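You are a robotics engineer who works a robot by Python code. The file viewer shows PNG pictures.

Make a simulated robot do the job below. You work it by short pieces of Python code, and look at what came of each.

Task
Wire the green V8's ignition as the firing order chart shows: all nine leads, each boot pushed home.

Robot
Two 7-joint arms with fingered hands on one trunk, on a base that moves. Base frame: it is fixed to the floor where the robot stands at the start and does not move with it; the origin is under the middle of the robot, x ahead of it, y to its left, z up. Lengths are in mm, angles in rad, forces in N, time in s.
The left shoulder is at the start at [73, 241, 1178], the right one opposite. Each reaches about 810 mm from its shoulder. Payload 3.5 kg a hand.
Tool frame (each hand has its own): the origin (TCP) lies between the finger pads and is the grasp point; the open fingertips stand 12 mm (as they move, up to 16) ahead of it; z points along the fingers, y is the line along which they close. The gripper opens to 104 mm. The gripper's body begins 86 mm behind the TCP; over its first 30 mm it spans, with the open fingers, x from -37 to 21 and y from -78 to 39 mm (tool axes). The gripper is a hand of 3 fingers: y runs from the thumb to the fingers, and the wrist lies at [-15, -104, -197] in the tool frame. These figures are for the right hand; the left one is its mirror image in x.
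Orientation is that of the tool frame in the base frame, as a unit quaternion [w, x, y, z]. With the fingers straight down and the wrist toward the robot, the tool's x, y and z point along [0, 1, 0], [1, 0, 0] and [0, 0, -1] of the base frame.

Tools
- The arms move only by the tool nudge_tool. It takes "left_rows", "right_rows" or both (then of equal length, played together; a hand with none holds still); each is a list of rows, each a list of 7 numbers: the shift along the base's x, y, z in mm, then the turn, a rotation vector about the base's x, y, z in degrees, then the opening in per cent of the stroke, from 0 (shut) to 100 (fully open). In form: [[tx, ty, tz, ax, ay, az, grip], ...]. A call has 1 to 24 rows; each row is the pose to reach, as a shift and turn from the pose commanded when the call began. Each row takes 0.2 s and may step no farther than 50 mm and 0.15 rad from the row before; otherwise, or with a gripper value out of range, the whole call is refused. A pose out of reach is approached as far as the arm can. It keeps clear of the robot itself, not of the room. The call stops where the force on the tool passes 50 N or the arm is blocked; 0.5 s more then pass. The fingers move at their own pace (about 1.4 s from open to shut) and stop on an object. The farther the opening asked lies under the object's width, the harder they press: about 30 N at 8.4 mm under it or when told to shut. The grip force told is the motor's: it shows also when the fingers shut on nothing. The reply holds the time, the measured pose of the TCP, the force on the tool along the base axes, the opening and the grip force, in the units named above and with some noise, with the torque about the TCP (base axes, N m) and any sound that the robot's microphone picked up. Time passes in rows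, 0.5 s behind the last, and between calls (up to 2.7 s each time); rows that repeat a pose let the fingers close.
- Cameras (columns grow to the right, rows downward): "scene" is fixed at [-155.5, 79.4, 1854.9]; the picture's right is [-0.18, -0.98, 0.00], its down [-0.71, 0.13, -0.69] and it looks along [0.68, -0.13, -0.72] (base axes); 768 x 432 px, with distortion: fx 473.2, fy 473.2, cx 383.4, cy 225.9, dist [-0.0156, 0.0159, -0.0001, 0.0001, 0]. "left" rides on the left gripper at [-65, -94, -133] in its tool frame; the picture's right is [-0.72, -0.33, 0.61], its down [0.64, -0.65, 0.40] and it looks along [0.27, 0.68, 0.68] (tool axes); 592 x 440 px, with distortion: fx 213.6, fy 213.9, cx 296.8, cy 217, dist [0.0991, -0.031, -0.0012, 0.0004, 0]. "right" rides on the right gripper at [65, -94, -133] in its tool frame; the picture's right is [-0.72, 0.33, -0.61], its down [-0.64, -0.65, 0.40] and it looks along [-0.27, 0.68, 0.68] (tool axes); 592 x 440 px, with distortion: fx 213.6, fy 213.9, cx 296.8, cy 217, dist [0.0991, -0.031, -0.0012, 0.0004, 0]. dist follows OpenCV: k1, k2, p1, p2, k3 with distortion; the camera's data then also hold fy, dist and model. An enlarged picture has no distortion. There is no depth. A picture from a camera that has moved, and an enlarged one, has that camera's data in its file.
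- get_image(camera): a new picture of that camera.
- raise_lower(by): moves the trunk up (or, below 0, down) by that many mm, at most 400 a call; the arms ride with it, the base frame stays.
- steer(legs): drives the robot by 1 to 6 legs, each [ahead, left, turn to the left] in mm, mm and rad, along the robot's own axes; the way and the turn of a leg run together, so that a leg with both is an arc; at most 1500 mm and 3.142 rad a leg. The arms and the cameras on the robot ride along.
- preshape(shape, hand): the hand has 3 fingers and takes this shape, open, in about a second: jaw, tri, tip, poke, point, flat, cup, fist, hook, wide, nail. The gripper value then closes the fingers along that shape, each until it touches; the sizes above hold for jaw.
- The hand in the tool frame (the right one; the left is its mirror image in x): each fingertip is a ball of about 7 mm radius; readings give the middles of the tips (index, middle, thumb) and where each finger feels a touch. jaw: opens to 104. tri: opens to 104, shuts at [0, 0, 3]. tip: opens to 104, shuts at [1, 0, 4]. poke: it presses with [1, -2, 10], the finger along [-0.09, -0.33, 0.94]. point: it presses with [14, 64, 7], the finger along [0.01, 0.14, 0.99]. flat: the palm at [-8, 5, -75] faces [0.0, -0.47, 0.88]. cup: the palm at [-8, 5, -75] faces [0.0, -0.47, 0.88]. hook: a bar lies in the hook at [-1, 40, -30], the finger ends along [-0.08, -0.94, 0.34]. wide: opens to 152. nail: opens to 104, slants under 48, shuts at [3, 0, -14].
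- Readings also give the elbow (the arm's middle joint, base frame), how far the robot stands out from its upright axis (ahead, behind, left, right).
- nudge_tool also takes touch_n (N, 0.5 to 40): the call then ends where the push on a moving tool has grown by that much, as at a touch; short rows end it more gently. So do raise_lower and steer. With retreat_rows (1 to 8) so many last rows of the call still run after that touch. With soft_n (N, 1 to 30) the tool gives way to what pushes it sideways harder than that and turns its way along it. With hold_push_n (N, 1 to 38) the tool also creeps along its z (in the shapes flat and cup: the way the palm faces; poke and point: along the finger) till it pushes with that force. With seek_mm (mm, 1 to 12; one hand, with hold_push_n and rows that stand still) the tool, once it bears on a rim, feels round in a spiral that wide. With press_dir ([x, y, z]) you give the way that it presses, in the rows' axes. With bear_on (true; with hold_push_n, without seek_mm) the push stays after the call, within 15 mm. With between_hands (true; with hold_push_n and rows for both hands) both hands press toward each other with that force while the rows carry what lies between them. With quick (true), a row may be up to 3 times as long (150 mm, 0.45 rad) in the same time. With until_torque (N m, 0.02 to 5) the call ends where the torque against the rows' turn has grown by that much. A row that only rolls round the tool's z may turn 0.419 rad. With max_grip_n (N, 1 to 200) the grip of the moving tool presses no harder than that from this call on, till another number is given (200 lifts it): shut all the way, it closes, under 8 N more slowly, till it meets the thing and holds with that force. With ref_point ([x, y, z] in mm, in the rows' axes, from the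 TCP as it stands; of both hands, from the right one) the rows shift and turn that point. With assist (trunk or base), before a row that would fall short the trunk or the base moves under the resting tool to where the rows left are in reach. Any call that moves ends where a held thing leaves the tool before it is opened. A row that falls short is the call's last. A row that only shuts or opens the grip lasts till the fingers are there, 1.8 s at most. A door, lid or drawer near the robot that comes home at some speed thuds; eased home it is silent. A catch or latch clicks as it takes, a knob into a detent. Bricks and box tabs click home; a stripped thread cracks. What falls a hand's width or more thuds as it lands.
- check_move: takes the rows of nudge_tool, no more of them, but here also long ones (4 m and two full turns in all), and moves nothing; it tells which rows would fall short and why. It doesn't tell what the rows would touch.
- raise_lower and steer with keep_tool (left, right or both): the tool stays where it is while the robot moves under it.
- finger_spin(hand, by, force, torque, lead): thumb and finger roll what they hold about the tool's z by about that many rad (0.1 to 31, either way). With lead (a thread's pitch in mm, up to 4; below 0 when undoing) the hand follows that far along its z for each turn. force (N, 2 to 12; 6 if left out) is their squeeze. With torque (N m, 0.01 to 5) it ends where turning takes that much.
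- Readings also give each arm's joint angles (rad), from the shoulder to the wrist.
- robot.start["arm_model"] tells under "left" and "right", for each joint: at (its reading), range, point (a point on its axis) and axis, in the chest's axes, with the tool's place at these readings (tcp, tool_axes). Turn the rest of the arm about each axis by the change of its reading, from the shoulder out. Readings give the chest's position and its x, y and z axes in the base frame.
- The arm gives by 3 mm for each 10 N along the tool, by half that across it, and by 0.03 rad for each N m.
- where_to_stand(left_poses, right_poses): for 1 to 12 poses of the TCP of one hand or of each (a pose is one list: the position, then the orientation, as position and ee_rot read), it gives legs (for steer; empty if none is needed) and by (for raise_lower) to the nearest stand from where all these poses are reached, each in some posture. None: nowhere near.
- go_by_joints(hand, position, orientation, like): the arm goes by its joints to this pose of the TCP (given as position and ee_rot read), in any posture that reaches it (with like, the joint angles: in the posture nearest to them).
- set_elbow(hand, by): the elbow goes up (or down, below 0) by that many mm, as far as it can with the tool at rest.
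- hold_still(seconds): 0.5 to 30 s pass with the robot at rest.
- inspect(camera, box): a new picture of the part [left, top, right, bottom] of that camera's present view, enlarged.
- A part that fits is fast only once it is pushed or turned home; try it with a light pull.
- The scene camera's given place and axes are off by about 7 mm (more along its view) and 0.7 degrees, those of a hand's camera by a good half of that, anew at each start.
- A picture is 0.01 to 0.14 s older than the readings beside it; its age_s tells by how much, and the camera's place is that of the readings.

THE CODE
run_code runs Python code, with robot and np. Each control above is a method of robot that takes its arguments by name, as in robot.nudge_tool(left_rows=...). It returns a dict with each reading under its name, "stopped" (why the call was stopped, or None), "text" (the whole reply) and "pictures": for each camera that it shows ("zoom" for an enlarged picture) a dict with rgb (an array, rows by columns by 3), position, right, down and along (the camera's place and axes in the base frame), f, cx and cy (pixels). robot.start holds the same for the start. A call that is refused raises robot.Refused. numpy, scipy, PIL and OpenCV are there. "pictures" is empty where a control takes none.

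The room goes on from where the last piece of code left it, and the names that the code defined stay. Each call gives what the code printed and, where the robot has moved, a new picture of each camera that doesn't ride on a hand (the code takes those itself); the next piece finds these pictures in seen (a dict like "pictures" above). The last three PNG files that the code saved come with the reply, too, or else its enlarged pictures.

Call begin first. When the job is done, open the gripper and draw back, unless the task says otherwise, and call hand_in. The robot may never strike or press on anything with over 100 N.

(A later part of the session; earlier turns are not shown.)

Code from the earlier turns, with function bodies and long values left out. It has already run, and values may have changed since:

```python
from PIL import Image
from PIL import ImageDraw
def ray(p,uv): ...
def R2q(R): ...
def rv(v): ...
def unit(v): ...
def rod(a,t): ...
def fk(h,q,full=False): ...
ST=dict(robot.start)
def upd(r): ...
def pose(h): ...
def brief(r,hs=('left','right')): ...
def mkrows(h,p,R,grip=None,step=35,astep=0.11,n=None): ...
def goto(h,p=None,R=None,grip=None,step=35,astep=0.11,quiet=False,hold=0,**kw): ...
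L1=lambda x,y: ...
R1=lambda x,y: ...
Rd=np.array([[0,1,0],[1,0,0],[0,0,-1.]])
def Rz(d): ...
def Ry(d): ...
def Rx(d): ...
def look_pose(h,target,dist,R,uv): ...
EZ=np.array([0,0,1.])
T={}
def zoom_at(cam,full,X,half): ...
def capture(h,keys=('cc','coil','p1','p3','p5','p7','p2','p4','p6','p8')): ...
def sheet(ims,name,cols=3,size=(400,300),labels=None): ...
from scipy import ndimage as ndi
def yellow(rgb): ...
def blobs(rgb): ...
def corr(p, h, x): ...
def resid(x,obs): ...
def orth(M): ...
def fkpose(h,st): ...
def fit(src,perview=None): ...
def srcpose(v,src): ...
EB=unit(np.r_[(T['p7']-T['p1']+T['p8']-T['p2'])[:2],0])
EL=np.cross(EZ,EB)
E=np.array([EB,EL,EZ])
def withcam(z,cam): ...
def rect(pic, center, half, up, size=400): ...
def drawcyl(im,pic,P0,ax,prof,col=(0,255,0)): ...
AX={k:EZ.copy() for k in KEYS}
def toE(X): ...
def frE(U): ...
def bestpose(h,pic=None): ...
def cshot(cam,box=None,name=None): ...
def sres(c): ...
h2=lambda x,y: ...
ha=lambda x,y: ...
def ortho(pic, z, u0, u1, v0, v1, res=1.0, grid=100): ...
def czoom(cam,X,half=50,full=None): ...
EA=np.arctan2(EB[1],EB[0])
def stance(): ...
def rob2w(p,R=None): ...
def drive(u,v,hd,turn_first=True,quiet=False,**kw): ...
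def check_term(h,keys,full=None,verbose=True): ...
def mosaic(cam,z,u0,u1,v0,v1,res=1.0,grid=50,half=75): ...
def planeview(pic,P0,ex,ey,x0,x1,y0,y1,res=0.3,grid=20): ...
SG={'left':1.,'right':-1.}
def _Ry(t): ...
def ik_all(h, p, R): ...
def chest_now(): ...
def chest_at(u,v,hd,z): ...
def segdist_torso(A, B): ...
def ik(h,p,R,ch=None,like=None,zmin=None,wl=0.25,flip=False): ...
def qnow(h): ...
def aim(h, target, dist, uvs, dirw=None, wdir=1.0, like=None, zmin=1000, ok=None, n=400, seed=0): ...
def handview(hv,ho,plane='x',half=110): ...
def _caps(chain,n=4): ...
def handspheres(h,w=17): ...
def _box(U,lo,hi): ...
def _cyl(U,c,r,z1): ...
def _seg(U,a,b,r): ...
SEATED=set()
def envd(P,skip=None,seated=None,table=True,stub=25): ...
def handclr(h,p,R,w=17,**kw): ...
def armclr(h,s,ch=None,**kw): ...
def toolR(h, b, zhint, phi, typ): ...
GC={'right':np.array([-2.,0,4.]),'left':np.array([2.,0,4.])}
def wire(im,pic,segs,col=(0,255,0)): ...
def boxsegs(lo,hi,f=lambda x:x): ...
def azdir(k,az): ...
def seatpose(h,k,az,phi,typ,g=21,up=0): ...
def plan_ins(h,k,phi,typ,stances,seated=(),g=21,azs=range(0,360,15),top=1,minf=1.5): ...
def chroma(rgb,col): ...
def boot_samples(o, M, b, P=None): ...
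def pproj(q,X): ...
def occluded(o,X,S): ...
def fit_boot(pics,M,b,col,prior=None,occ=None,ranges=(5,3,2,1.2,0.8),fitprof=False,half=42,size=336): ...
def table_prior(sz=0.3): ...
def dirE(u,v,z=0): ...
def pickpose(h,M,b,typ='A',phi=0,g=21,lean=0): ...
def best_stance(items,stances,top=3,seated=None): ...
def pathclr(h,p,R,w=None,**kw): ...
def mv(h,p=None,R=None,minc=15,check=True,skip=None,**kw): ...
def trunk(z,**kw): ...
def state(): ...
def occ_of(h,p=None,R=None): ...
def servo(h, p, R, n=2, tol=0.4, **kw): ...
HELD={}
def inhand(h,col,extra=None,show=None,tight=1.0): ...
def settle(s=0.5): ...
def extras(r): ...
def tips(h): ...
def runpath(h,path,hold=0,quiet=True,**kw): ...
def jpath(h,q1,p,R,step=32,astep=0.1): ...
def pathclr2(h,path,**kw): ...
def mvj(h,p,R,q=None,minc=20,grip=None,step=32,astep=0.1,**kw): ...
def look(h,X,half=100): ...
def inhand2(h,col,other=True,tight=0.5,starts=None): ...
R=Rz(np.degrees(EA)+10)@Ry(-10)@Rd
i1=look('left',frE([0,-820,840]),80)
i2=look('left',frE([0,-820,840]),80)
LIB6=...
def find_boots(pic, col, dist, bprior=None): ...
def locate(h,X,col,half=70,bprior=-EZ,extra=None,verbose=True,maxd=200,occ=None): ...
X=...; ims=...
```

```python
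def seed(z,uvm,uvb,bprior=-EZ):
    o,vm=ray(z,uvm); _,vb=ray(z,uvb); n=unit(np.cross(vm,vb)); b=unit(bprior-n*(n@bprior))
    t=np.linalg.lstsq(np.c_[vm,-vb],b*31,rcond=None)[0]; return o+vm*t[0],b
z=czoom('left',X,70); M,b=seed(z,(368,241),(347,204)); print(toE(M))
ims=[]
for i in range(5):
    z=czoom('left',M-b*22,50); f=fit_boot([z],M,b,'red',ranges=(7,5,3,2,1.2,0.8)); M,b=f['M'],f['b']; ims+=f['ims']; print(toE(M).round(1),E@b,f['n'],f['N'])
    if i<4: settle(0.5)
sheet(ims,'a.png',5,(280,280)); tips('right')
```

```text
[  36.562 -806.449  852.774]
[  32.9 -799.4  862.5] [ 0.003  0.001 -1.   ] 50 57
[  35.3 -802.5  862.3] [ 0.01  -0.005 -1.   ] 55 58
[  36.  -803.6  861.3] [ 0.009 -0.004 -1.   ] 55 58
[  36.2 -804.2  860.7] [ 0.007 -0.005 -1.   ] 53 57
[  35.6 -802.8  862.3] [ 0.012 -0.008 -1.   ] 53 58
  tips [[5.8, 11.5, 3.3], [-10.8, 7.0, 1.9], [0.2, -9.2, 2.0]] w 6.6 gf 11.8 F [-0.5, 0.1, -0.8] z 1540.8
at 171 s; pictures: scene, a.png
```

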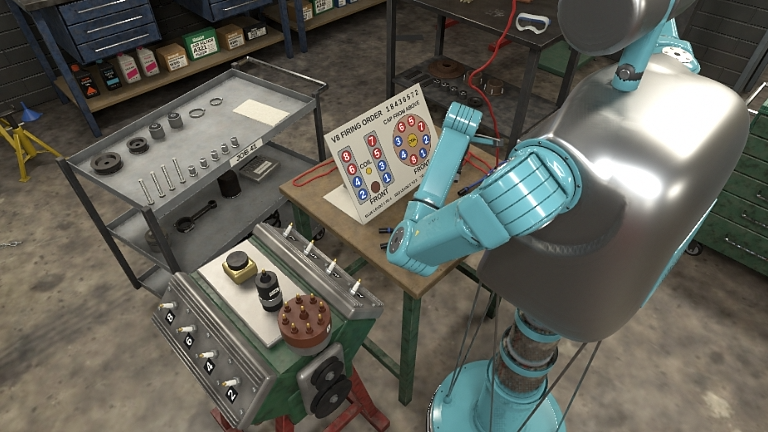

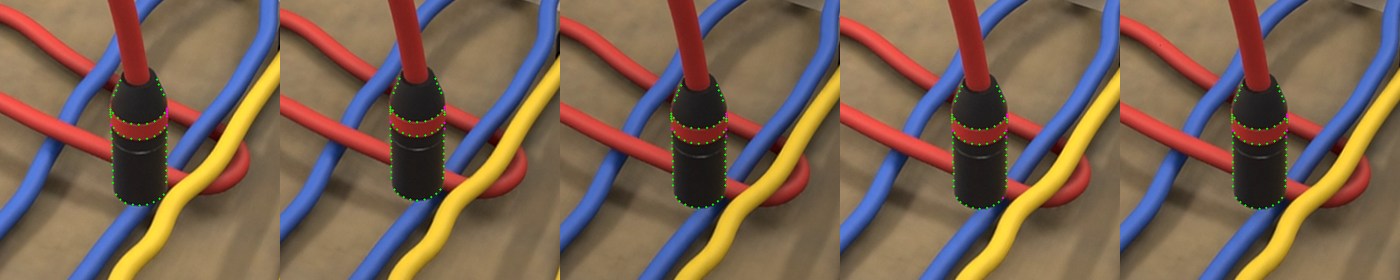

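```python
pr0_=pose('right')[0]
trunk(1470)
r=goto('right',frE([50,-640,1620]),step=15,quiet=True); tips('right')
M=M+pose('right')[0]-pr0_; print(toE(M))
def grasp_opts(h,M,b,phi,typ,g=26,w=50,back=55,top=3,like=True):
    out=[]
    e1=unit(EB-b*(b@EB)); e2=np.cross(-b,e1)
    for az in range(0,360,10):
        n=np.cos(np.radians(az))*e1+np.sin(np.radians(az))*e2; R=toolR(h,b,n,phi,typ); p=M-b*g-R@GC[h]
        s=ik(h,p,R,zmin=930,like=qnow(h) if like else None,wl=0.08); s2=ik(h,p-n*back,R,zmin=930)
        if s is None or s2 is None: continue
        c=min(min(handclr(h,p,R,w)),min(handclr(h,p-n*back,R,w)),armclr(h,s))
        if c<15: continue
        out.append((round(min(s['score'],s2['score']),2),az,n,p,R,s['q']))
    out.sort(key=lambda t:-t[0]); return out[:top]
for typ in 'AB':
    for o in grasp_opts('left',M,-EZ,65,typ): print(typ,o[:2],o[5].round(1))
state()
```

```text
* right_touch [[6.0, 9.6, 4.0], None, [2.7, -4.6, 2.6]]
  tips [[5.4, 11.2, 4.0], [-10.8, 7.0, 1.9], [2.0, -9.2, 2.5]] w 5.9 gf 11.9 F [0.2, 0.1, -0.6] z 1619.4
[  48.082 -674.157  940.949]
t 175 stance [-370. -427.   -0.] chest z 1464.4
  L E [ -10.3 -496.7 1179.3] F [-0.2, -0.1, 0.1] w 103.6 gf 0.1 q [ 0.57  0.09 -0.91  2.04  0.37 -1.59  0.31]
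  R E [  51.2 -639.5 1619.4] F [0.2, 0.1, -0.6] w 5.9 gf 11.9 q [ 1.96  0.79 -0.86  1.89  1.34 -1.79  0.82]
at 175 s; pictures: scene
```

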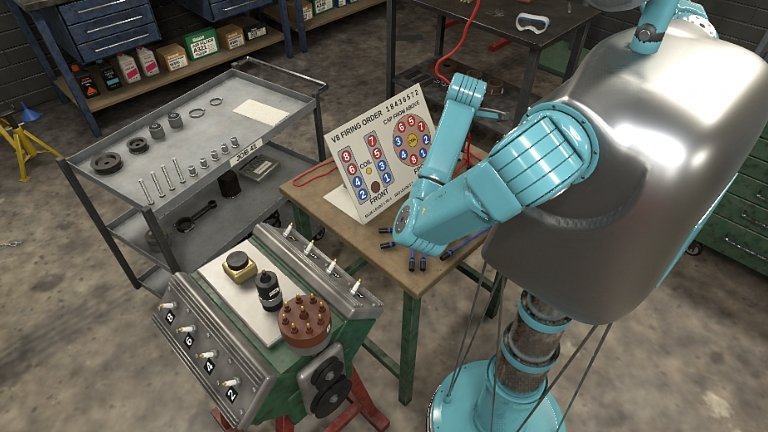

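```python
def layout(htop,Lh,phi=65,typ='B',top=5,zs=(1400,),Rtops=None):
    hl='left' if htop=='right' else 'right'; out=[]; sg=SG[htop]
    for cz in zs:
        ch=chest_at(0,0,-np.degrees(EA),cz); o=frE([0,0,0])
        for x in (350,420,490):
          for y in (-100,0,100,200):
            for dz in (150,225,300,375):
                pt=o+[x,-sg*y*-1*-1,cz+dz]
                bt=None
                for pit in (-10,-30,-50):
                  for yaw in (0,30,60):
                    Rt=Rz(-sg*yaw)@Ry(pit)@Rd; s=ik(htop,pt,Rt,ch)
                    if s and (bt is None or s['score']+pit/400>bt[0]): bt=(s['score']+pit/400,pit,yaw)
                if bt is None: continue
                Mm=pt-[0,0,Lh]; bl=None
                for az in range(0,360,30):
                    n=np.array([np.cos(np.radians(az)),np.sin(np.radians(az)),0]); R=toolR(hl,-EZ,n,phi,typ); s=ik(hl,Mm+[0,0,26],R,ch)
                    if s and (bl is None or s['score']>bl[0]): bl=(s['score'],az)
                if bl: out.append((round(min(bt[0],bl[0]),2),cz,x,-sg*y,dz,np.round(bt,2).tolist(),np.round(bl,2).tolist()))
    out.sort(key=lambda t:-t[0]); return out[:top]
for o in layout('right',680): print(o)
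for o in layout('right',680,typ='A'): print(o)
```

```text
(np.float64(0.42), 1400, 350, -100.0, 150, [0.42, -10.0, 60.0], [0.42, 210.0])
(np.float64(0.42), 1400, 350, -100.0, 225, [0.42, -10.0, 60.0], [0.43, 240.0])
(np.float64(0.42), 1400, 420, -100.0, 150, [0.42, -10.0, 60.0], [0.42, 240.0])
(np.float64(0.41), 1400, 350, 0.0, 150, [0.41, -10.0, 60.0], [0.44, 240.0])
(np.float64(0.41), 1400, 350, 0.0, 225, [0.41, -10.0, 60.0], [0.44, 240.0])
(np.float64(0.42), 1400, 350, -100.0, 150, [0.42, -10.0, 60.0], [0.42, 330.0])
(np.float64(0.42), 1400, 350, -100.0, 225, [0.42, -10.0, 60.0], [0.43, 330.0])
(np.float64(0.41), 1400, 350, 0.0, 150, [0.41, -10.0, 60.0], [0.44, 330.0])
(np.float64(0.41), 1400, 350, 0.0, 225, [0.41, -10.0, 60.0], [0.44, 330.0])
(np.float64(0.41), 1400, 420, -100.0, 150, [0.42, -10.0, 60.0], [0.41, 0.0])
at 175 s; pictures: none, as the robot has not moved
```

```python
mvj('left',*rob2w([430,230,1130],Rz(-30)@Ry(-15)@Rd),grip=50)
pr0_=pose('right')[0]
p,R=rob2w([400,-40,1665],Rz(45)@Ry(-15)@Rd)
mvj('right',p,R,step=20); tips('right'); settle(1.0)
M=M+pose('right')[0]-pr0_
for typ in 'AB':
    for o in grasp_opts('left',M,-EZ,65,typ): print(typ,o[:2],o[5].round(1))
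f=locate('left',M+[0,0,22],'red'); M,b=f['M'],f['b']
sheet([cshot('left')['rgb'],f['ims'][0]],'a.png',2,(500,400))
```

```text
tips [[5.4, 11.2, 4.0], [-10.8, 7.0, 1.9], [1.1, -8.9, 2.7]] w 5.8 gf 12.3 F [0.3, -1.7, -1.9] z 1665.8
A (np.float64(0.36), 0) [ 0.6  0.2 -1.2  1.6  0.5 -0.8 -0.6]
A (np.float64(0.35), 350) [ 0.6  0.2 -1.2  1.5  0.8 -0.8 -0.8]
A (np.float64(0.34), 10) [ 0.6  0.2 -1.3  1.6  0.3 -0.9 -0.2]
B (np.float64(0.37), 230) [ 0.5  0.2 -1.   1.4  0.8 -0.9  0.2]
B (np.float64(0.37), 240) [ 0.5  0.2 -1.   1.5  0.6 -0.8  0.5]
B (np.float64(0.36), 220) [ 0.7  0.2 -1.1  1.3  1.1 -0.8 -0. ]
boot at E [  48.1 -450.9  975.7] axis E [-0.092  0.897 -0.432] edges 9 14
at 186 s; pictures: scene, a.png
```

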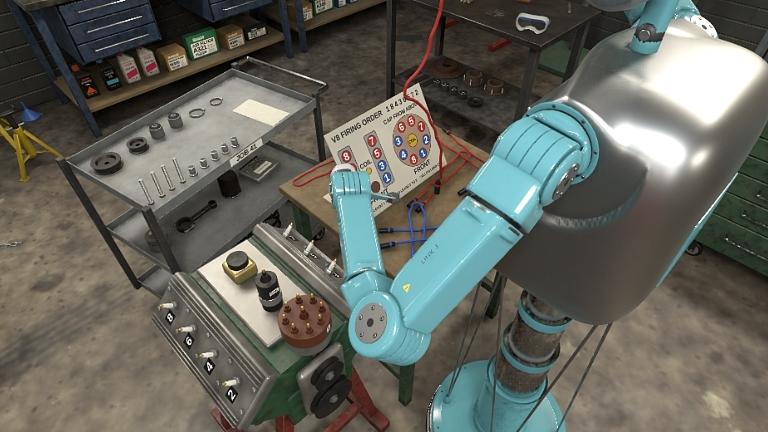

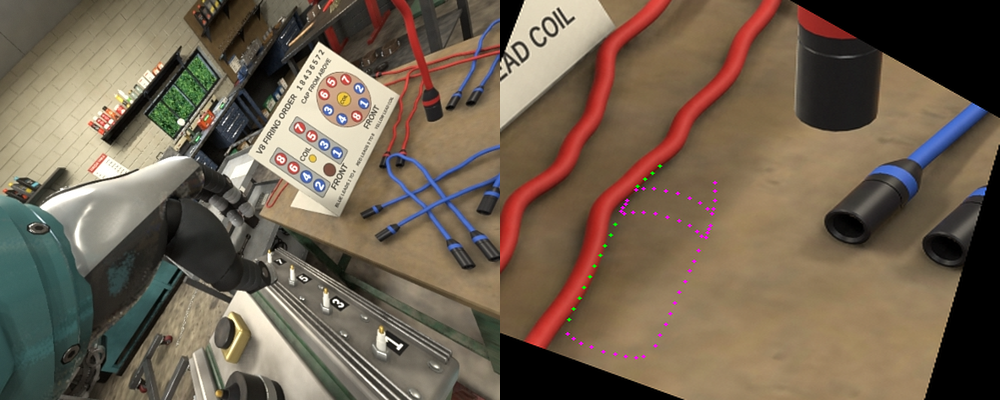

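```python
LIB6+=r'''
def locate(h,X,col,half=80,bprior=-EZ,verbose=True,maxd=120,occ=None,prior=None):
    z=czoom(h,X,half); dist=np.linalg.norm(X-z['position']); C=find_boots(z,col,dist,bprior); R=[]
    for M,b,_ in C+[(X+bprior*22,bprior,0)]:
        if np.linalg.norm(M-b*22-X)>maxd+0.3*dist: continue
        f=fit_boot([z],M,b,col,occ=occ,ranges=(7,4,2,1.2),prior=prior); d=np.linalg.norm(f['M']-f['b']*22-X)
        if d<maxd: R.append((f['n']-d/8+15*(f['b']@bprior),f))
    if not R: Image.fromarray(z['rgb']).save('a.png'); raise RuntimeError('no boot found')
    f=max(R,key=lambda t:t[0])[1]; z=czoom(h,f['M']-f['b']*22,50)
    f=fit_boot([z],f['M'],f['b'],col,occ=occ,ranges=(3,2,1.2,0.8),prior=prior); f['pic']=z
    if verbose: print('boot at E',toE(f['M']).round(1),'axis E',E@f['b'],'edges',f['n'],f['N'])
    return f
'''
exec(LIB6); open('lib_find.py','w').write(LIB6)
f=locate('left',frE([30,-480,1010]),'red'); M,b=f['M'],f['b']; pic1=f['pic']
zs=czoom('scene',M-b*22,64); f2=fit_boot([pic1,zs],M,b,'red'); print(toE(f2['M']),E@f2['b'],f2['n'],f2['N'])
sheet(f['ims']+f2['ims'],'a.png',3,(336,336))
```

```text
boot at E [  36.4 -501.8  986.1] axis E [ 0.009 -0.021 -1.   ] edges 61 61
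[  36.056 -500.443  987.447] [ 0.02  -0.036 -0.999] 111 116
at 188 s; pictures: a.png
```

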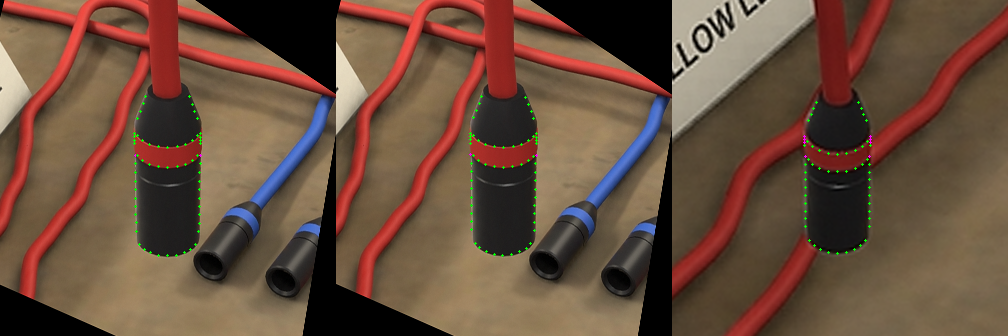

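```python
M,b=f2['M'],f2['b']
def azn(az): return np.cos(np.radians(az))*EB+np.sin(np.radians(az))*EL
def gpose(h,M,b,n,phi,typ,g):
    R=toolR(h,b,n,phi,typ); return M-b*g-R@GC[h],R
n=azn(0); p,R=gpose('left',M,b,n,65,'A',26)
mvj('left',p-n*60,R,grip=44); settle()
z=czoom('left',M-b*22,50); f=fit_boot([pic1,z],M,b,'red',occ=occ_of('left')); M,b=f['M'],f['b']; print(toE(M),E@b,f['n'],f['N']); ims=f['ims'][1:]
p,R=gpose('left',M,b,n,65,'A',26)
goto('left',p,R,step=12,quiet=True,hold=1); servo('left',p,R); 
z=czoom('left',M-b*22,50); f=fit_boot([z],M,b,'red',occ=occ_of('left')); print(toE(f['M']),E@f['b'],f['n'],f['N']); ims+=f['ims']
pt,Rt=bestpose('left'); print('grasp point in tool',Rt.T@(f['M']-f['b']*26-pt),Rt.T@f['b'])
zs=czoom('scene',M-b*22,64)
sheet(ims+[cshot('left')['rgb'],zs['rgb']],'a.png',4,(380,336))
```

```text
[  36.238 -501.374  986.519] [ 0.008 -0.024 -1.   ] 61 61
[  36.895 -502.402  986.267] [ 0.014 -0.015 -1.   ] 62 63
grasp point in tool [2.32  1.28  4.042] [-0.418 -0.01   0.908]
at 194 s; pictures: scene, a.png
```

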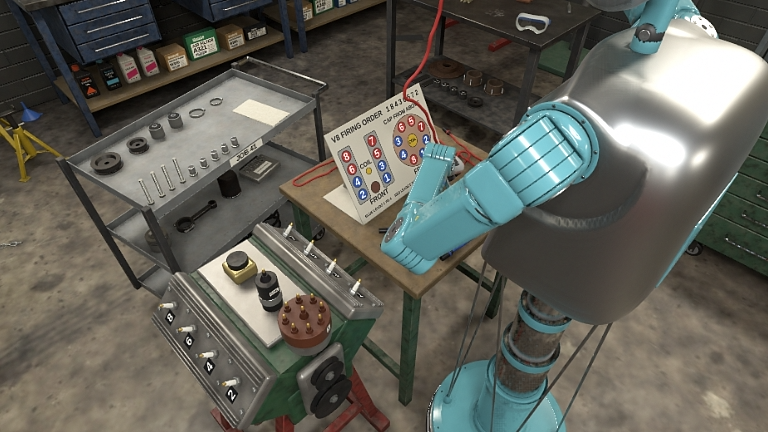

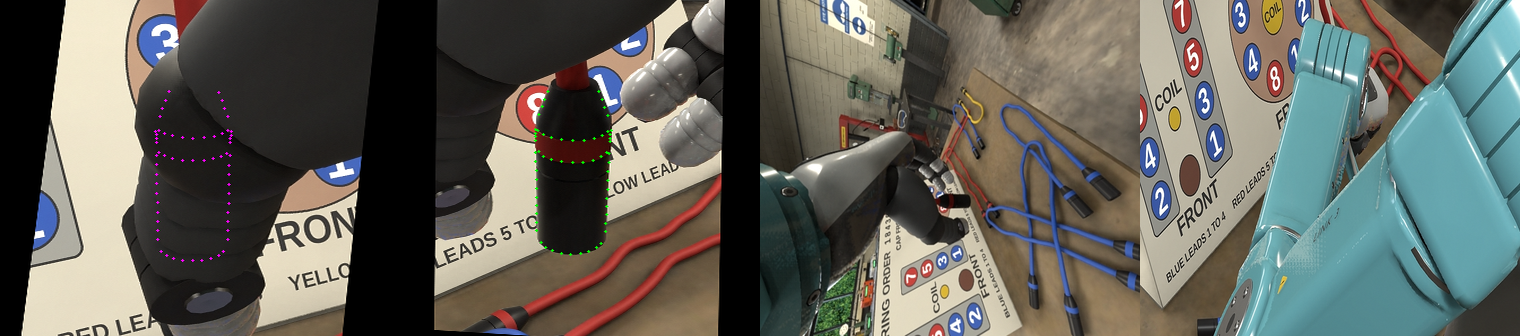

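```python
pt,Rt=bestpose('left'); HELD['left']=(Rt.T@(f['M']-pt),Rt.T@f['b'])
r=goto('left',grip=0,hold=3,max_grip_n=12,quiet=True); tips('left'); print(r.get('left_touch'))
ims=[]
for i in range(4):
    f=inhand2('left','red',other=False); ims+=f['ims']
    if i<3: r=settle(3); tips('left'); print(r.get('left_touch'))
sheet(ims,'a.png',4,(336,336))
```

```text
t=196.7 stop=stopped in row 3 (left hand): the held thing left the tool; the commanded pose is now the measured one
  L p=[792.7, -262.7, 1014.3] F=[-0.5, -1.2, 0.6] w=0.0 gf=3.7 q=[0.55, 0.22, -1.15, 1.56, 0.55, -0.81, -0.61]
  * left_mean force: [-0.09, 0.02, 0.15]
  * right_mean force: [-0.09, 0.09, -0.71]
  * right_touch: [[6.1, 9.7, 3.6], None, [2.8, -4.0, 3.4]]
  * left joints allow a turn about the tool's z of: [2.094, -0.698]
  * stopped in row 3 (left hand): the held thing left the tool; the commanded pose is now the measured one
  tips [[-5.8, 3.9, 3.7], [10.6, 6.3, 4.3], [-0.7, -8.2, 2.4]] w 0.0 gf 3.7 F [-0.5, -1.2, 0.6] z 1014.3
None
in hand left mouth [ 6.94  4.08 54.28] axis [0.252 0.123 0.96 ] edges 1 8 moved 31.0 mm 40.0 deg
  tips [[-7.1, 3.1, 4.0], [9.9, 3.4, 2.6], [1.1, -3.3, 2.5]] w 0.0 gf 12.1 F [0.2, -0.2, -0.9] z 1014.3
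None
in hand left mouth [ 8.11 -0.29 34.19] axis [ 0.314 -0.007  0.949] edges 6 6 moved 20.6 mm 8.3 deg
  tips [[-6.2, 2.2, 4.1], [10.7, 2.7, 3.1], [1.2, -3.0, 1.8]] w 0.0 gf 12.3 F [-0.2, 0.5, 0.3] z 1014.3
None
in hand left mouth [  6.92 -11.79  29.53] axis [ 0.38  -0.376  0.845] edges 10 19 moved 12.5 mm 22.4 deg
  tips [[-6.2, 2.2, 4.1], [10.7, 2.7, 3.1], [1.2, -3.0, 1.8]] w 0.0 gf 12.3 F [-0.6, -0.1, 0.0] z 1014.3
None
in hand left mouth [  5.35 -14.05  26.2 ] axis [ 0.329 -0.483  0.812] edges 14 20 moved 4.3 mm 7.0 deg
at 208 s; pictures: scene, a.png
```

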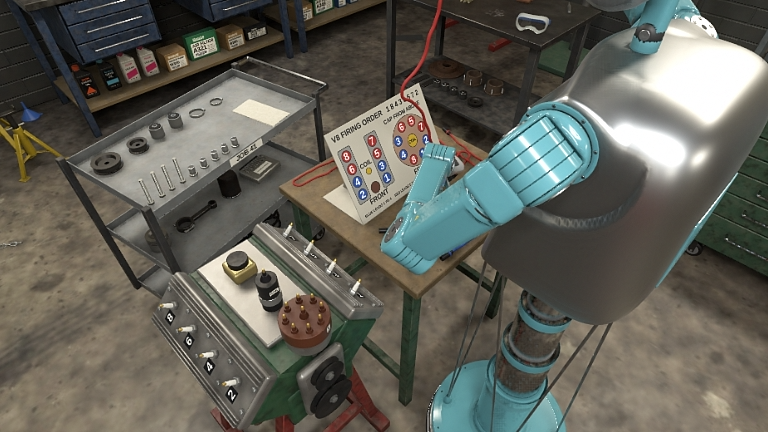

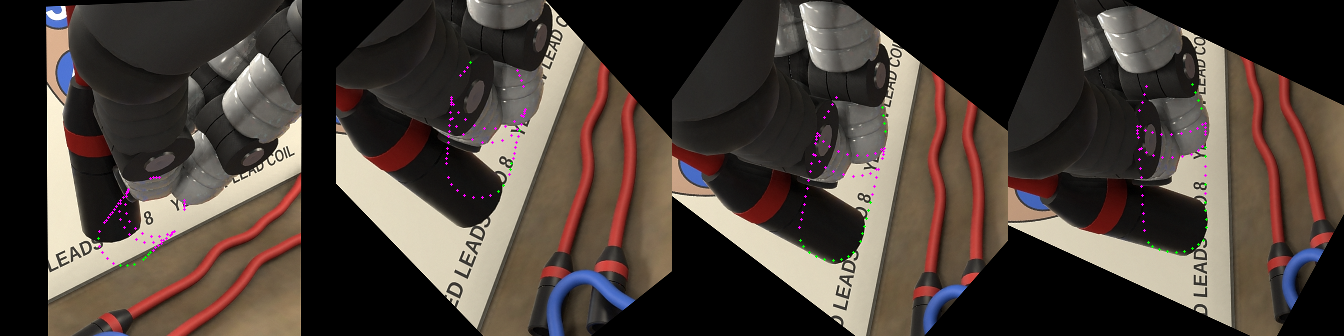

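```python
goto('left',grip=44,quiet=True); settle(1.5)
def look_boot(h,M,b,col,ranges=(7,4,2,1.2,0.8)):
    z=czoom(h,M-b*22,50); f=fit_boot([z],M,b,col,occ=occ_of(h),ranges=ranges); f['pic']=z
    pt,Rt=z['tool']; f['Ml']=Rt.T@(f['M']-pt); f['bl']=Rt.T@f['b']; return f
def drawtips(h,q,im):
    dr=ImageDraw.Draw(im); pt,Rt=bestpose(h)
    for t in ST[h+'_fingertips']:
        X=pt+Rt@np.array(t); uv=pproj(q,X)[0]; r=7*q['f']/np.linalg.norm(X-q['position']); dr.ellipse([uv[0]-r,uv[1]-r,uv[0]+r,uv[1]+r],outline=(0,200,255))
    for t in ST.get(h+'_touch') or []:
        if t is not None:
            uv=pproj(q,pt+Rt@np.array(t))[0]; dr.ellipse([uv[0]-3,uv[1]-3,uv[0]+3,uv[1]+3],fill=(255,255,0))
    return im
_upd=upd
def upd(r):
    if 'time_s' in r:
        for h in ('left','right'): ST[h+'_touch']=None
    return _upd(r)
f=look_boot('left',M,b,'red'); M,b=f['M'],f['b']; print(f['Ml']-f['bl']*26,f['bl'],f['n'])
p,R=gpose('left',M,b,n,65,'A',24); p=p+R@[2.5,0,0]
servo('left',p,R,n=3); ims=[]
for g in (32,26,21,16,11):
    r=goto('left',grip=g,max_grip_n=5,quiet=True,hold=1); tips('left'); print('  touch',ST['left_touch'])
    f=look_boot('left',M,b,'red'); M,b=f['M'],f['b']; print(g,f['Ml']-f['bl']*24,f['bl'],f['n']); ims.append(drawtips('left',f['qs'][0],f['ims'][0]))
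    if r['stopped']: break
sheet(ims,'a.png',5,(320,320))
```

```text
[15.818 15.755 22.928] [-0.627  0.036  0.778] 19
  tips [[-5.8, 22.4, 4.3], [10.8, 24.6, 4.0], [-0.2, -24.1, 2.0]] w 35.1 gf 0.0 F [0.1, 0.6, -0.3] z 1002.9
  touch None
32 [-11.246 -17.936 -17.852] [0.078 0.323 0.943] 25
  tips [[-6.4, 20.3, 3.9], [11.8, 21.6, 4.3], [0.6, -19.6, 1.8]] w 29.1 gf 0.1 F [0.3, -0.2, 0.4] z 1002.9
  touch None
26 [-17.962 -24.839 -34.369] [0.134 0.377 0.916] 17
  tips [[-6.5, 16.9, 4.6], [12.0, 16.7, 2.7], [-0.1, -14.3, 2.0]] w 22.0 gf 0.1 F [-0.2, -0.3, 0.8] z 1002.9
  touch None
21 [-19.707 -27.76  -37.721] [0.134 0.271 0.953] 22
  tips [[-6.4, 13.5, 3.4], [10.7, 14.4, 3.1], [-0.4, -11.7, 1.4]] w 18.8 gf 4.7 F [-0.3, 0.1, 0.1] z 1002.9
  touch None
16 [0.406 4.498 9.796] [0.018 0.114 0.993] 23
  tips [[-6.5, 13.0, 3.4], [10.3, 12.6, 3.9], [0.3, -13.7, 2.9]] w 11.4 gf 0.0 F [-0.2, 0.2, 0.1] z 1002.9
  touch None
11 [0.396 4.016 8.692] [0.045 0.201 0.979] 13
at 226 s; pictures: scene, a.png
```

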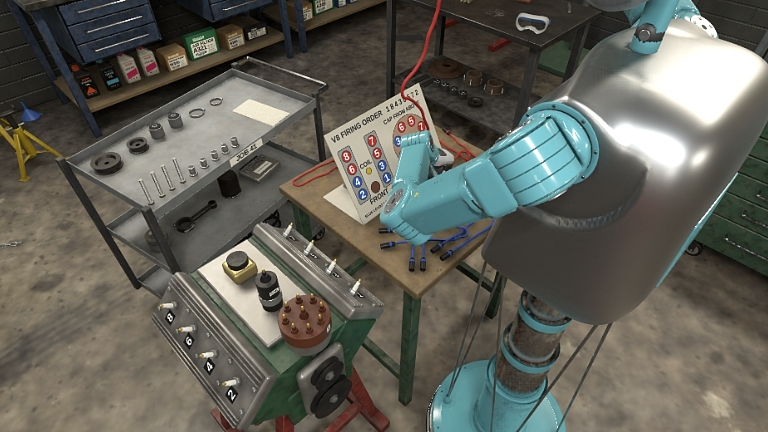

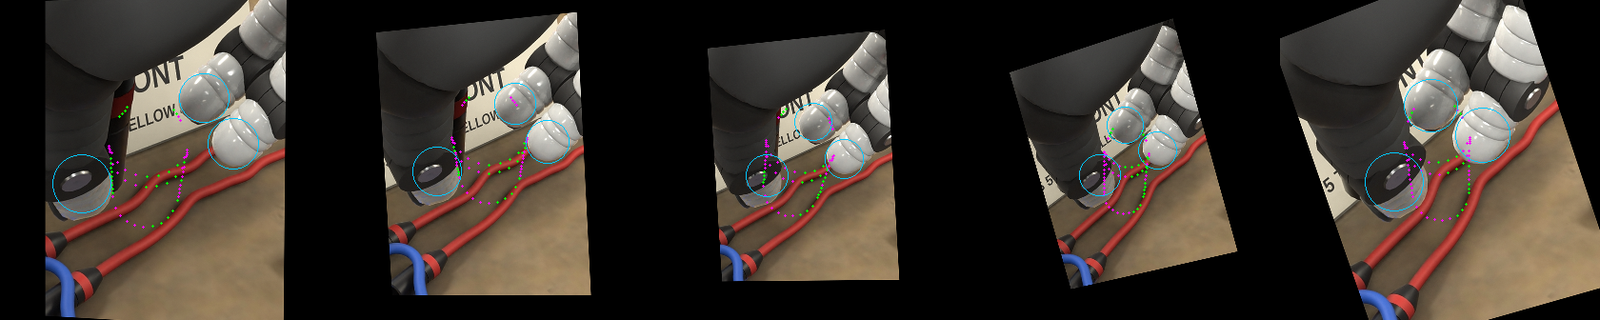

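```python
M,b=frE([36.9,-502.4,986.3]),-EZ
p,R=gpose('left',M,b,n,65,'A',26)
goto('left',grip=50,quiet=True)
goto('left',p-n*60+EL*60+[0,0,10],R,step=15,quiet=True); settle(1.0)
f=locate('left',M-b*22,'red',occ=occ_of('left')); tips('right')
sheet([cshot('left')['rgb'],f['ims'][0]],'a.png',2,(500,400))
```

```text
boot at E [  41.6 -508.8  983.2] axis E [-0.03  -0.097 -0.995] edges 32 34
  tips [[4.8, 11.2, 4.3], [-10.7, 7.6, 1.5], [0.0, -8.6, 1.1]] w 6.8 gf 11.4 F [-0.8, 0.0, -1.5] z 1666.4
at 231 s; pictures: scene, a.png
```

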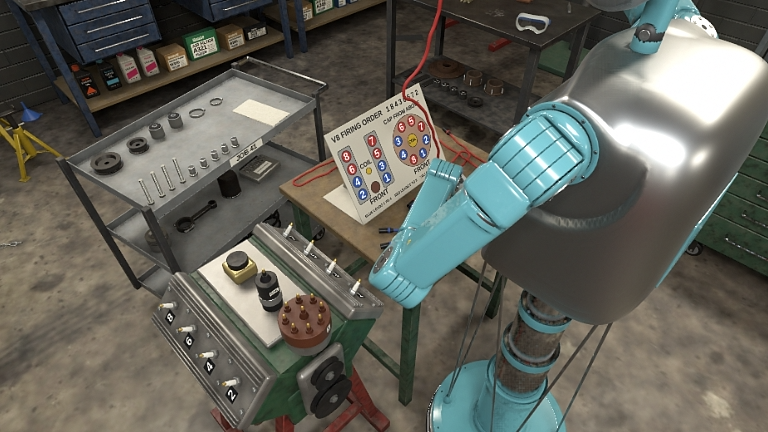

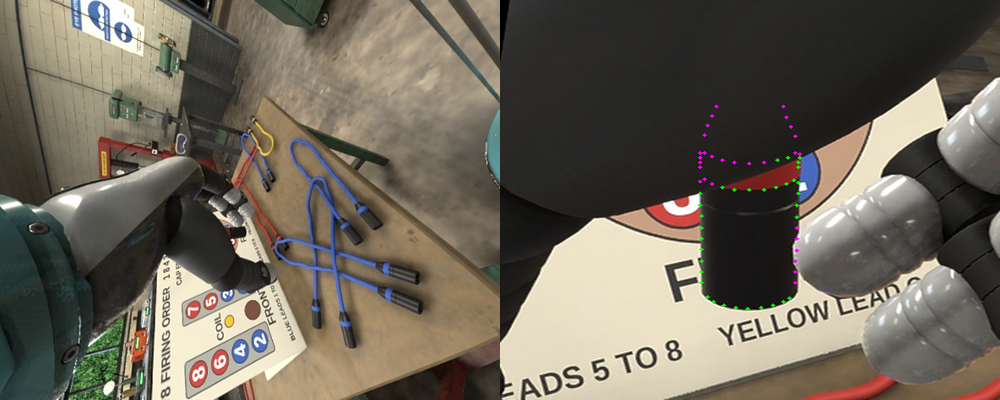

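```python
M,b=frE([38,-504,985.5]),-EZ
p,R=gpose('left',M,b,n,65,'A',24); p=p+R@[2.5,0,0]
goto('left',p-n*50,R,step=20,quiet=True); goto('left',p,R,step=12,quiet=True,hold=2)
f=look_boot('left',M,b,'red'); print(f['Ml']-f['bl']*24,f['bl'],f['n']); assert f['n']>40
M,b=f['M'],f['b']; p,R=gpose('left',M,b,n,65,'A',24); p=p+R@[2.5,0,0]
servo('left',p,R,n=2); ims=[]
for g in (32,25,20,15,10):
    r=goto('left',grip=g,max_grip_n=5,quiet=True,hold=1); tips('left'); print('  touch',ST['left_touch'])
    f=look_boot('left',M,b,'red',ranges=(4,2,1.2,0.8)); print(g,f['Ml']-f['bl']*24,f['bl'],f['n']); ims.append(drawtips('left',f['qs'][0],f['ims'][0]))
    if r['stopped'] or f['n']<20: break
    M,b=f['M'],f['b']
sheet(ims,'a.png',5,(320,320))
```

```text
[ 2.22  -1.31   6.195] [-0.443  0.111  0.89 ] 63
  tips [[-5.8, 23.0, 4.3], [11.0, 24.2, 2.9], [0.1, -24.6, 3.0]] w 34.2 gf 0.0 F [0.2, -0.7, 1.0] z 1013.6
  touch None
32 [-1.09   0.749  4.017] [-0.43   0.001  0.903] 59
  tips [[-6.5, 20.6, 4.3], [10.9, 19.1, 4.1], [-0.2, -18.9, 3.8]] w 26.7 gf 0.1 F [-0.1, 0.3, 0.3] z 1013.6
  touch None
25 [-1.55   0.088  2.874] [-0.421  0.008  0.907] 60
  tips [[-5.5, 18.1, 4.9], [11.4, 16.8, 3.4], [-0.8, -17.8, 2.9]] w 20.9 gf 0.1 F [0.3, 0.5, -0.9] z 1013.6
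  touch None
20 [-6.454  2.53   1.513] [-0.418  0.013  0.908] 59
  tips [[-5.2, 15.4, 4.6], [11.3, 14.8, 4.4], [-0.2, -16.0, 3.3]] w 16.7 gf 0.0 F [-0.9, -0.4, 0.0] z 1013.6
  touch None
15 [-1.571  3.423  6.548] [-0.447 -0.022  0.894] 53
  tips [[-5.9, 13.3, 4.3], [11.8, 10.3, 3.0], [0.1, -13.6, 2.4]] w 13.8 gf 5.6 F [-0.8, -0.9, 0.7] z 1013.6
  touch [[-4.5, 7.7, 3.0], None, [-0.8, -6.9, 1.5]]
10 [-1.463  3.68   5.733] [-0.443 -0.06   0.895] 44
at 242 s; pictures: scene, a.png
```

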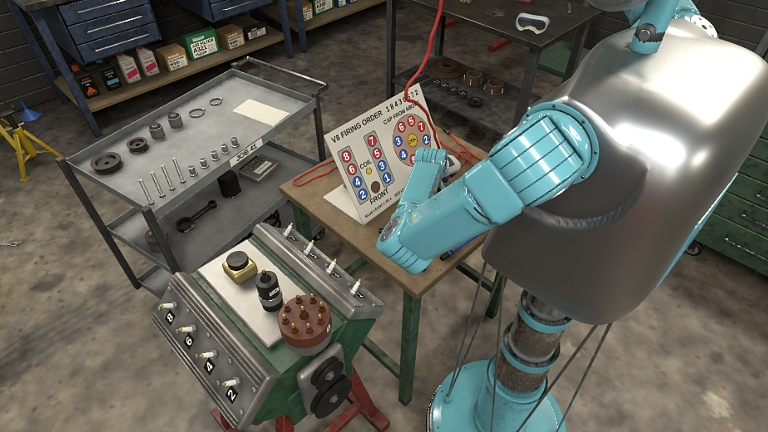

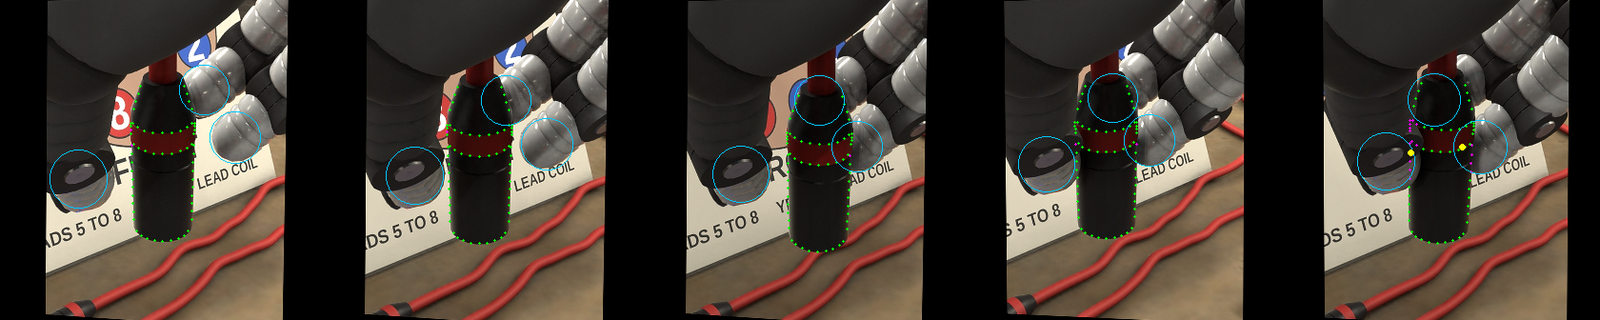

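```python
def touchc(h):
    t=ST.get(h+'_touch')
    if not t or t[2] is None: return None
    fs=[x for x in t[:2] if x is not None]
    if not fs: return None
    return (np.mean(fs,0)+np.array(t[2]))/2
def inhand3(h,col,pics=None,ranges=(4,2,1.2,0.8),verbose=True,sy=1.0):
    pt,Rt=bestpose(h); Ml,bl=HELD[h]; z=czoom(h,pt+Rt@(Ml-bl*20),50); pt,Rt=z['tool']; tc=touchc(h)
    if tc is None: tc=np.array([0,0,3.])
    def prior(M,b):
        m=Rt.T@(M-pt); bb=Rt.T@b; c=m+bb*((tc-m)@bb)
        return np.array([(c[1]-tc[1])/(0.25*sy),bb[1]/0.15,np.cross(c-tc,bb)[1]/2])
    f=fit_boot([z]+(pics or []),pt+Rt@Ml,Rt@bl,col,prior=prior,occ=occ_of(h,pt,Rt),ranges=ranges)
    Mn,bn=Rt.T@(f['M']-pt),Rt.T@f['b']; s=(Mn-tc)@bn
    if verbose: print(' ',h,'mouth',Mn.round(1),'axis',bn.round(3),'held at s=%.1f'%s,'c',(Mn-bn*s).round(1),'edges',f['n'],f['N'],'moved %.1f mm %.1f deg'%(np.linalg.norm(Mn-Ml),np.degrees(np.arccos(np.clip(bn@bl,-1,1)))))
    if f['n']>=18: HELD[h]=(Mn,bn)
    else: print('  POOR FIT')
    f['pic']=z; return f
HELD['left']=(f['Ml']-np.array([1.8,2.7,3.7]),f['bl']); ims=[]
for F,w in ((5,3),(8,3),(12,3),(12,4)):
    r=goto('left',grip=0,max_grip_n=F,quiet=True,hold=1); settle(w); tips('left'); print('  touch',ST['left_touch'])
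    f=inhand3('left','red'); ims.append(drawtips('left',f['qs'][0],f['ims'][0]))
    if r['stopped'] or f['n']<18: break
sheet(ims,'a.png',4,(336,336))
```

```text
tips [[-5.9, 13.3, 4.3], [11.8, 10.3, 3.0], [-0.1, -13.5, 2.6]] w 13.3 gf 5.1 F [0.6, -0.1, 0.2] z 1013.6
  touch [[-4.8, 7.5, 2.9], None, [-2.0, -7.6, 1.7]]
  left mouth [-13.9   0.1  22.3] axis [-0.418  0.001  0.909] held at s=22.5 c [-4.5  0.1  1.8] edges 42 45 moved 1.4 mm 3.9 deg
  tips [[-6.9, 13.2, 4.2], [11.5, 9.1, 3.0], [-1.0, -13.1, 3.0]] w 10.4 gf 8.2 F [-0.4, -0.4, 0.3] z 1013.6
  touch [[-6.0, 7.7, 3.6], None, [-2.2, -7.4, 1.7]]
  left mouth [-14.1   0.3  22.5] axis [-0.418  0.002  0.909] held at s=22.2 c [-4.8  0.2  2.3] edges 41 43 moved 0.3 mm 0.1 deg
  tips [[-5.2, 14.2, 3.4], [10.9, 7.6, 2.4], [-0.2, -11.1, 1.6]] w 8.5 gf 12.0 F [-0.1, 0.6, -0.9] z 1013.6
  touch [[-5.0, 9.0, 3.6], [5.5, 4.6, 0.4], [-0.8, -5.1, 1.2]]
  left mouth [-13.1  -0.2  22.7] axis [-0.388 -0.05   0.92 ] held at s=24.4 c [-3.6  1.   0.2] edges 42 43 moved 1.1 mm 3.5 deg
  tips [[-5.6, 12.2, 4.3], [11.0, 7.7, 1.2], [0.1, -11.7, 2.3]] w 8.4 gf 12.4 F [0.6, 0.4, 0.0] z 1013.6
  touch [[-5.6, 7.4, 3.0], [5.8, 4.4, 0.2], [-1.2, -7.5, 2.9]]
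  left mouth [-13.2  -1.   21.6] axis [-0.378 -0.016  0.926] held at s=22.7 c [-4.6 -0.6  0.6] edges 40 42 moved 1.3 mm 2.1 deg
at 258 s; pictures: scene, a.png
```

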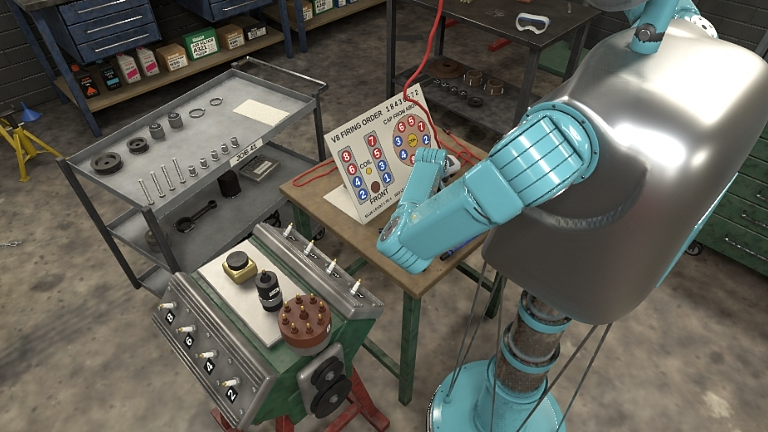

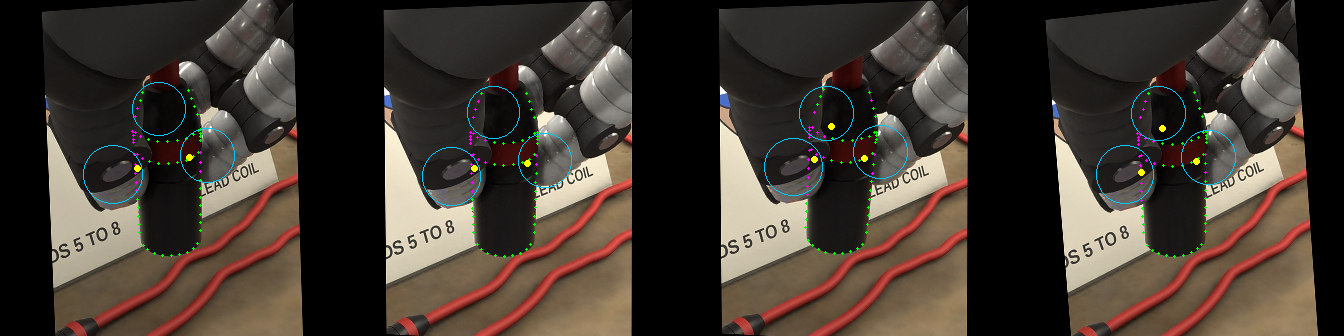

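```python
LIB7=r'''
SEAT=-16.3
def inspose(h,k,az,up,held=None):
    # tool pose with the held boot's mouth 'up' mm above its seat on terminal k; az: where the tool's y points round the axis, less 90
    Ml,bl=HELD[h] if held is None else held; a=AX[k]
    yl=unit(np.array([0,1.,0])-bl*bl[1]); yw=azdir(k,az)
    R=np.array([-a,yw,np.cross(-a,yw)]).T@np.array([bl,yl,np.cross(bl,yl)])
    return T[k]+a*(SEAT+up)-R@Ml,R
def plan2(h,k,stances,held=None,seated=None,azs=range(0,360,10),top=5,minf=1.0,w=21,like=None,wl=0.05):
    out=[]; seated=SEATED if seated is None else seated
    for az in azs:
        p,R=inspose(h,k,az,0,held); cf,cb=handclr(h,p,R,w=w,skip=k,seated=seated)
        if cf<minf or cb<10: continue
        best=None
        for st in stances:
            ch=chest_now() if st is None else chest_at(*st); s=ik(h,p,R,ch,zmin=950,like=like,wl=wl)
            if s is None or s['score']<-0.3: continue
            s2=ik(h,p+AX[k]*70,R,ch,like=s['q'],wl=0.3)
            if s2 is None: continue
            ca=armclr(h,s,ch,seated=seated)
            o=(round(float(min(s['score'],s2['score']+.1)+min(cf,8)/25+min(cb,40)/200+min(ca,60)/200),2),az,st,round(float(cf),1),round(cb),round(ca),s['q'].round(1).tolist())
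            if best is None or o[0]>best[0]: best=o
        if best: out.append(best)
    out.sort(key=lambda t:-t[0]); return out[:top]
'''
exec(LIB7); open('lib_ins.py','w').write(LIB7)
FR2=[(-370,v,hd,z) for v in (-200,-100,0,100) for hd in (-15,0,15) for z in (1330,1400)]
for o in plan2('left','c5',FR2,like=qnow('left'),top=8): print(o)
print('y now',np.degrees(np.arctan2(pose('left')[1][:,1]@EL,pose('left')[1][:,1]@EB))%360)
```

```text
(1.23, 320, (-370, -200, 0, 1400), 8.3, 69, 137, [0.1, 0.5, -0.6, 2.0, 0.1, -1.1, -0.1])
(1.2, 310, (-370, -200, 0, 1400), 6.9, 68, 136, [0.2, 0.6, -0.6, 2.0, 0.3, -1.0, -0.2])
(1.19, 350, (-370, -200, 0, 1400), 7.9, 74, 139, [0.2, 0.4, -0.7, 2.0, -0.2, -1.4, 0.5])
(1.17, 0, (-370, -200, 15, 1400), 10.5, 76, 141, [0.5, 0.2, -1.1, 1.7, -0.2, -1.5, 0.7])
(1.16, 330, (-370, -200, 0, 1400), 6.5, 71, 137, [0.1, 0.5, -0.6, 2.0, -0.0, -1.2, 0.1])
(1.15, 340, (-370, -200, 0, 1400), 6.6, 73, 137, [0.1, 0.4, -0.7, 2.0, -0.1, -1.3, 0.3])
(1.14, 260, (-370, -100, 0, 1330), 5.3, 64, 142, [0.7, 0.7, -0.9, 1.9, 1.2, -1.0, -1.0])
(1.12, 300, (-370, -200, 15, 1330), 4.7, 67, 136, [0.8, 0.6, -1.1, 2.0, 0.7, -1.0, -0.3])
y now 269.9703005904805
at 258 s; pictures: none, as the robot has not moved
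```

```python
mv('left',pose('left')[0]+[0,0,80],step=20)
drive(-375,-200,0)
trunk(1400)
p,R=rob2w([410,50,1570],Rz(55)@Ry(-15)@Rd); mvj('right',p,R,step=20)
p,R=inspose('left','c5',315,60); mvj('left',p,R,step=22,astep=0.07); settle()
tips('left'); print(ST['left_touch']); tips('right')
f=inhand3('left','red'); state()
sheet([cshot('left')['rgb'],f['ims'][0].resize((440,440)).crop((-76,0,516,440))],'a.png',2,(592,440))
```

```text
* left_touch [[-4.8, 7.8, 3.0], [5.6, 5.4, -0.7], [-0.8, -7.3, 2.5]]
  * right_touch [[5.7, 9.8, 4.5], None, [1.6, -5.6, 2.5]]
stance [-375.794 -203.899   -0.283] stop None t 261.7 [('left_touch', [[-5.2, 7.6, 3.5], [5.2, 5.1, -0.3], [-1.0, -7.0, 2.0]]), ('right_touch', [[6.5, 10.7, 4.1], None, [2.0, -3.3, 3.1]])]
  * left_touch [[-5.2, 8.5, 2.8], [7.1, 4.6, 0.0], [-2.4, -6.8, 2.5]]
  * right_touch [[5.7, 10.1, 2.9], None, [2.0, -4.3, 3.5]]
  tips [[-5.6, 12.2, 4.3], [10.2, 8.1, 1.5], [-0.9, -13.1, 2.5]] w 8.3 gf 12.3 F [-0.1, -0.2, -0.1] z 1036.7
[[-5.7, 8.7, 3.1], [5.6, 4.6, -0.3], [-2.7, -8.7, 2.8]]
  tips [[5.1, 11.0, 3.5], [-10.4, 7.0, 0.6], [0.7, -9.4, 1.8]] w 7.4 gf 11.8 F [1.0, 0.9, -0.7] z 1570.0
  left mouth [-20.1  -3.2  20.3] axis [-0.58  -0.084  0.81 ] held at s=25.8 c [-5.2 -1.  -0.6] edges 31 39 moved 7.4 mm 13.9 deg
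t 269 stance [-376. -204.   -0.] chest z 1400.5
  L E [  43.6  -13.5 1036.7] F [-0.1, -0.2, -0.1] w 8.3 gf 12.3 q [ 0.34  0.79 -0.75  2.18  0.34 -1.16  0.1 ]
  R E [  34.  -156.1 1570. ] F [1.0, 0.9, -0.7] w 7.4 gf 11.8 q [ 1.97  0.16 -0.84  1.42  1.49 -1.54  0.4 ]
at 269 s; pictures: scene, a.png
```

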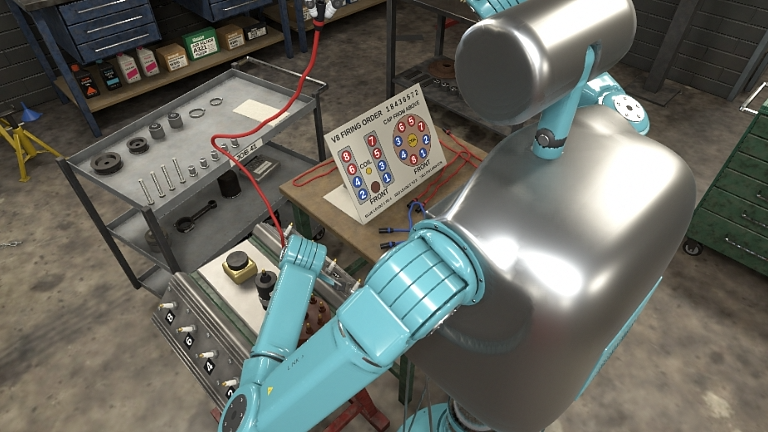

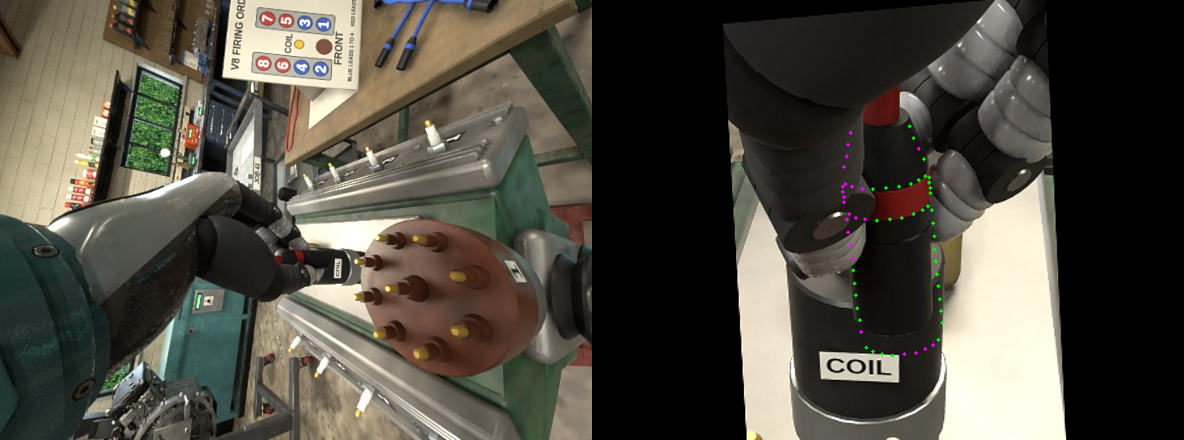

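```python
HELD['left']=(np.array([-13.2,-1.,21.6]),unit([-0.378,-0.016,0.926]))
p,R=inspose('left','c5',315,45); goto('left',p+EL*55,R,step=20,quiet=True,hold=2)
tips('left'); print(ST['left_touch'])
f=inhand3('left','red')
zr=czoom('right',f['M']-f['b']*20,50); zs=czoom('scene',f['M']-f['b']*20,64)
sheet([f['ims'][0],zr['rgb'],zs['rgb']],'a.png',3,(440,400))
```

```text
tips [[-5.6, 12.2, 4.3], [9.8, 7.3, 2.2], [-0.2, -12.0, 2.2]] w 8.0 gf 12.2 F [-0.5, 0.3, -0.7] z 1022.6
[[-4.1, 8.6, 2.7], [4.8, 4.2, 0.0], [-1.6, -6.9, 1.8]]
  left mouth [-13.    0.1  22.5] axis [-0.374  0.01   0.927] held at s=24.0 c [-4.  -0.2  0.2] edges 41 42 moved 1.4 mm 1.5 deg
at 270 s; pictures: scene, a.png
```

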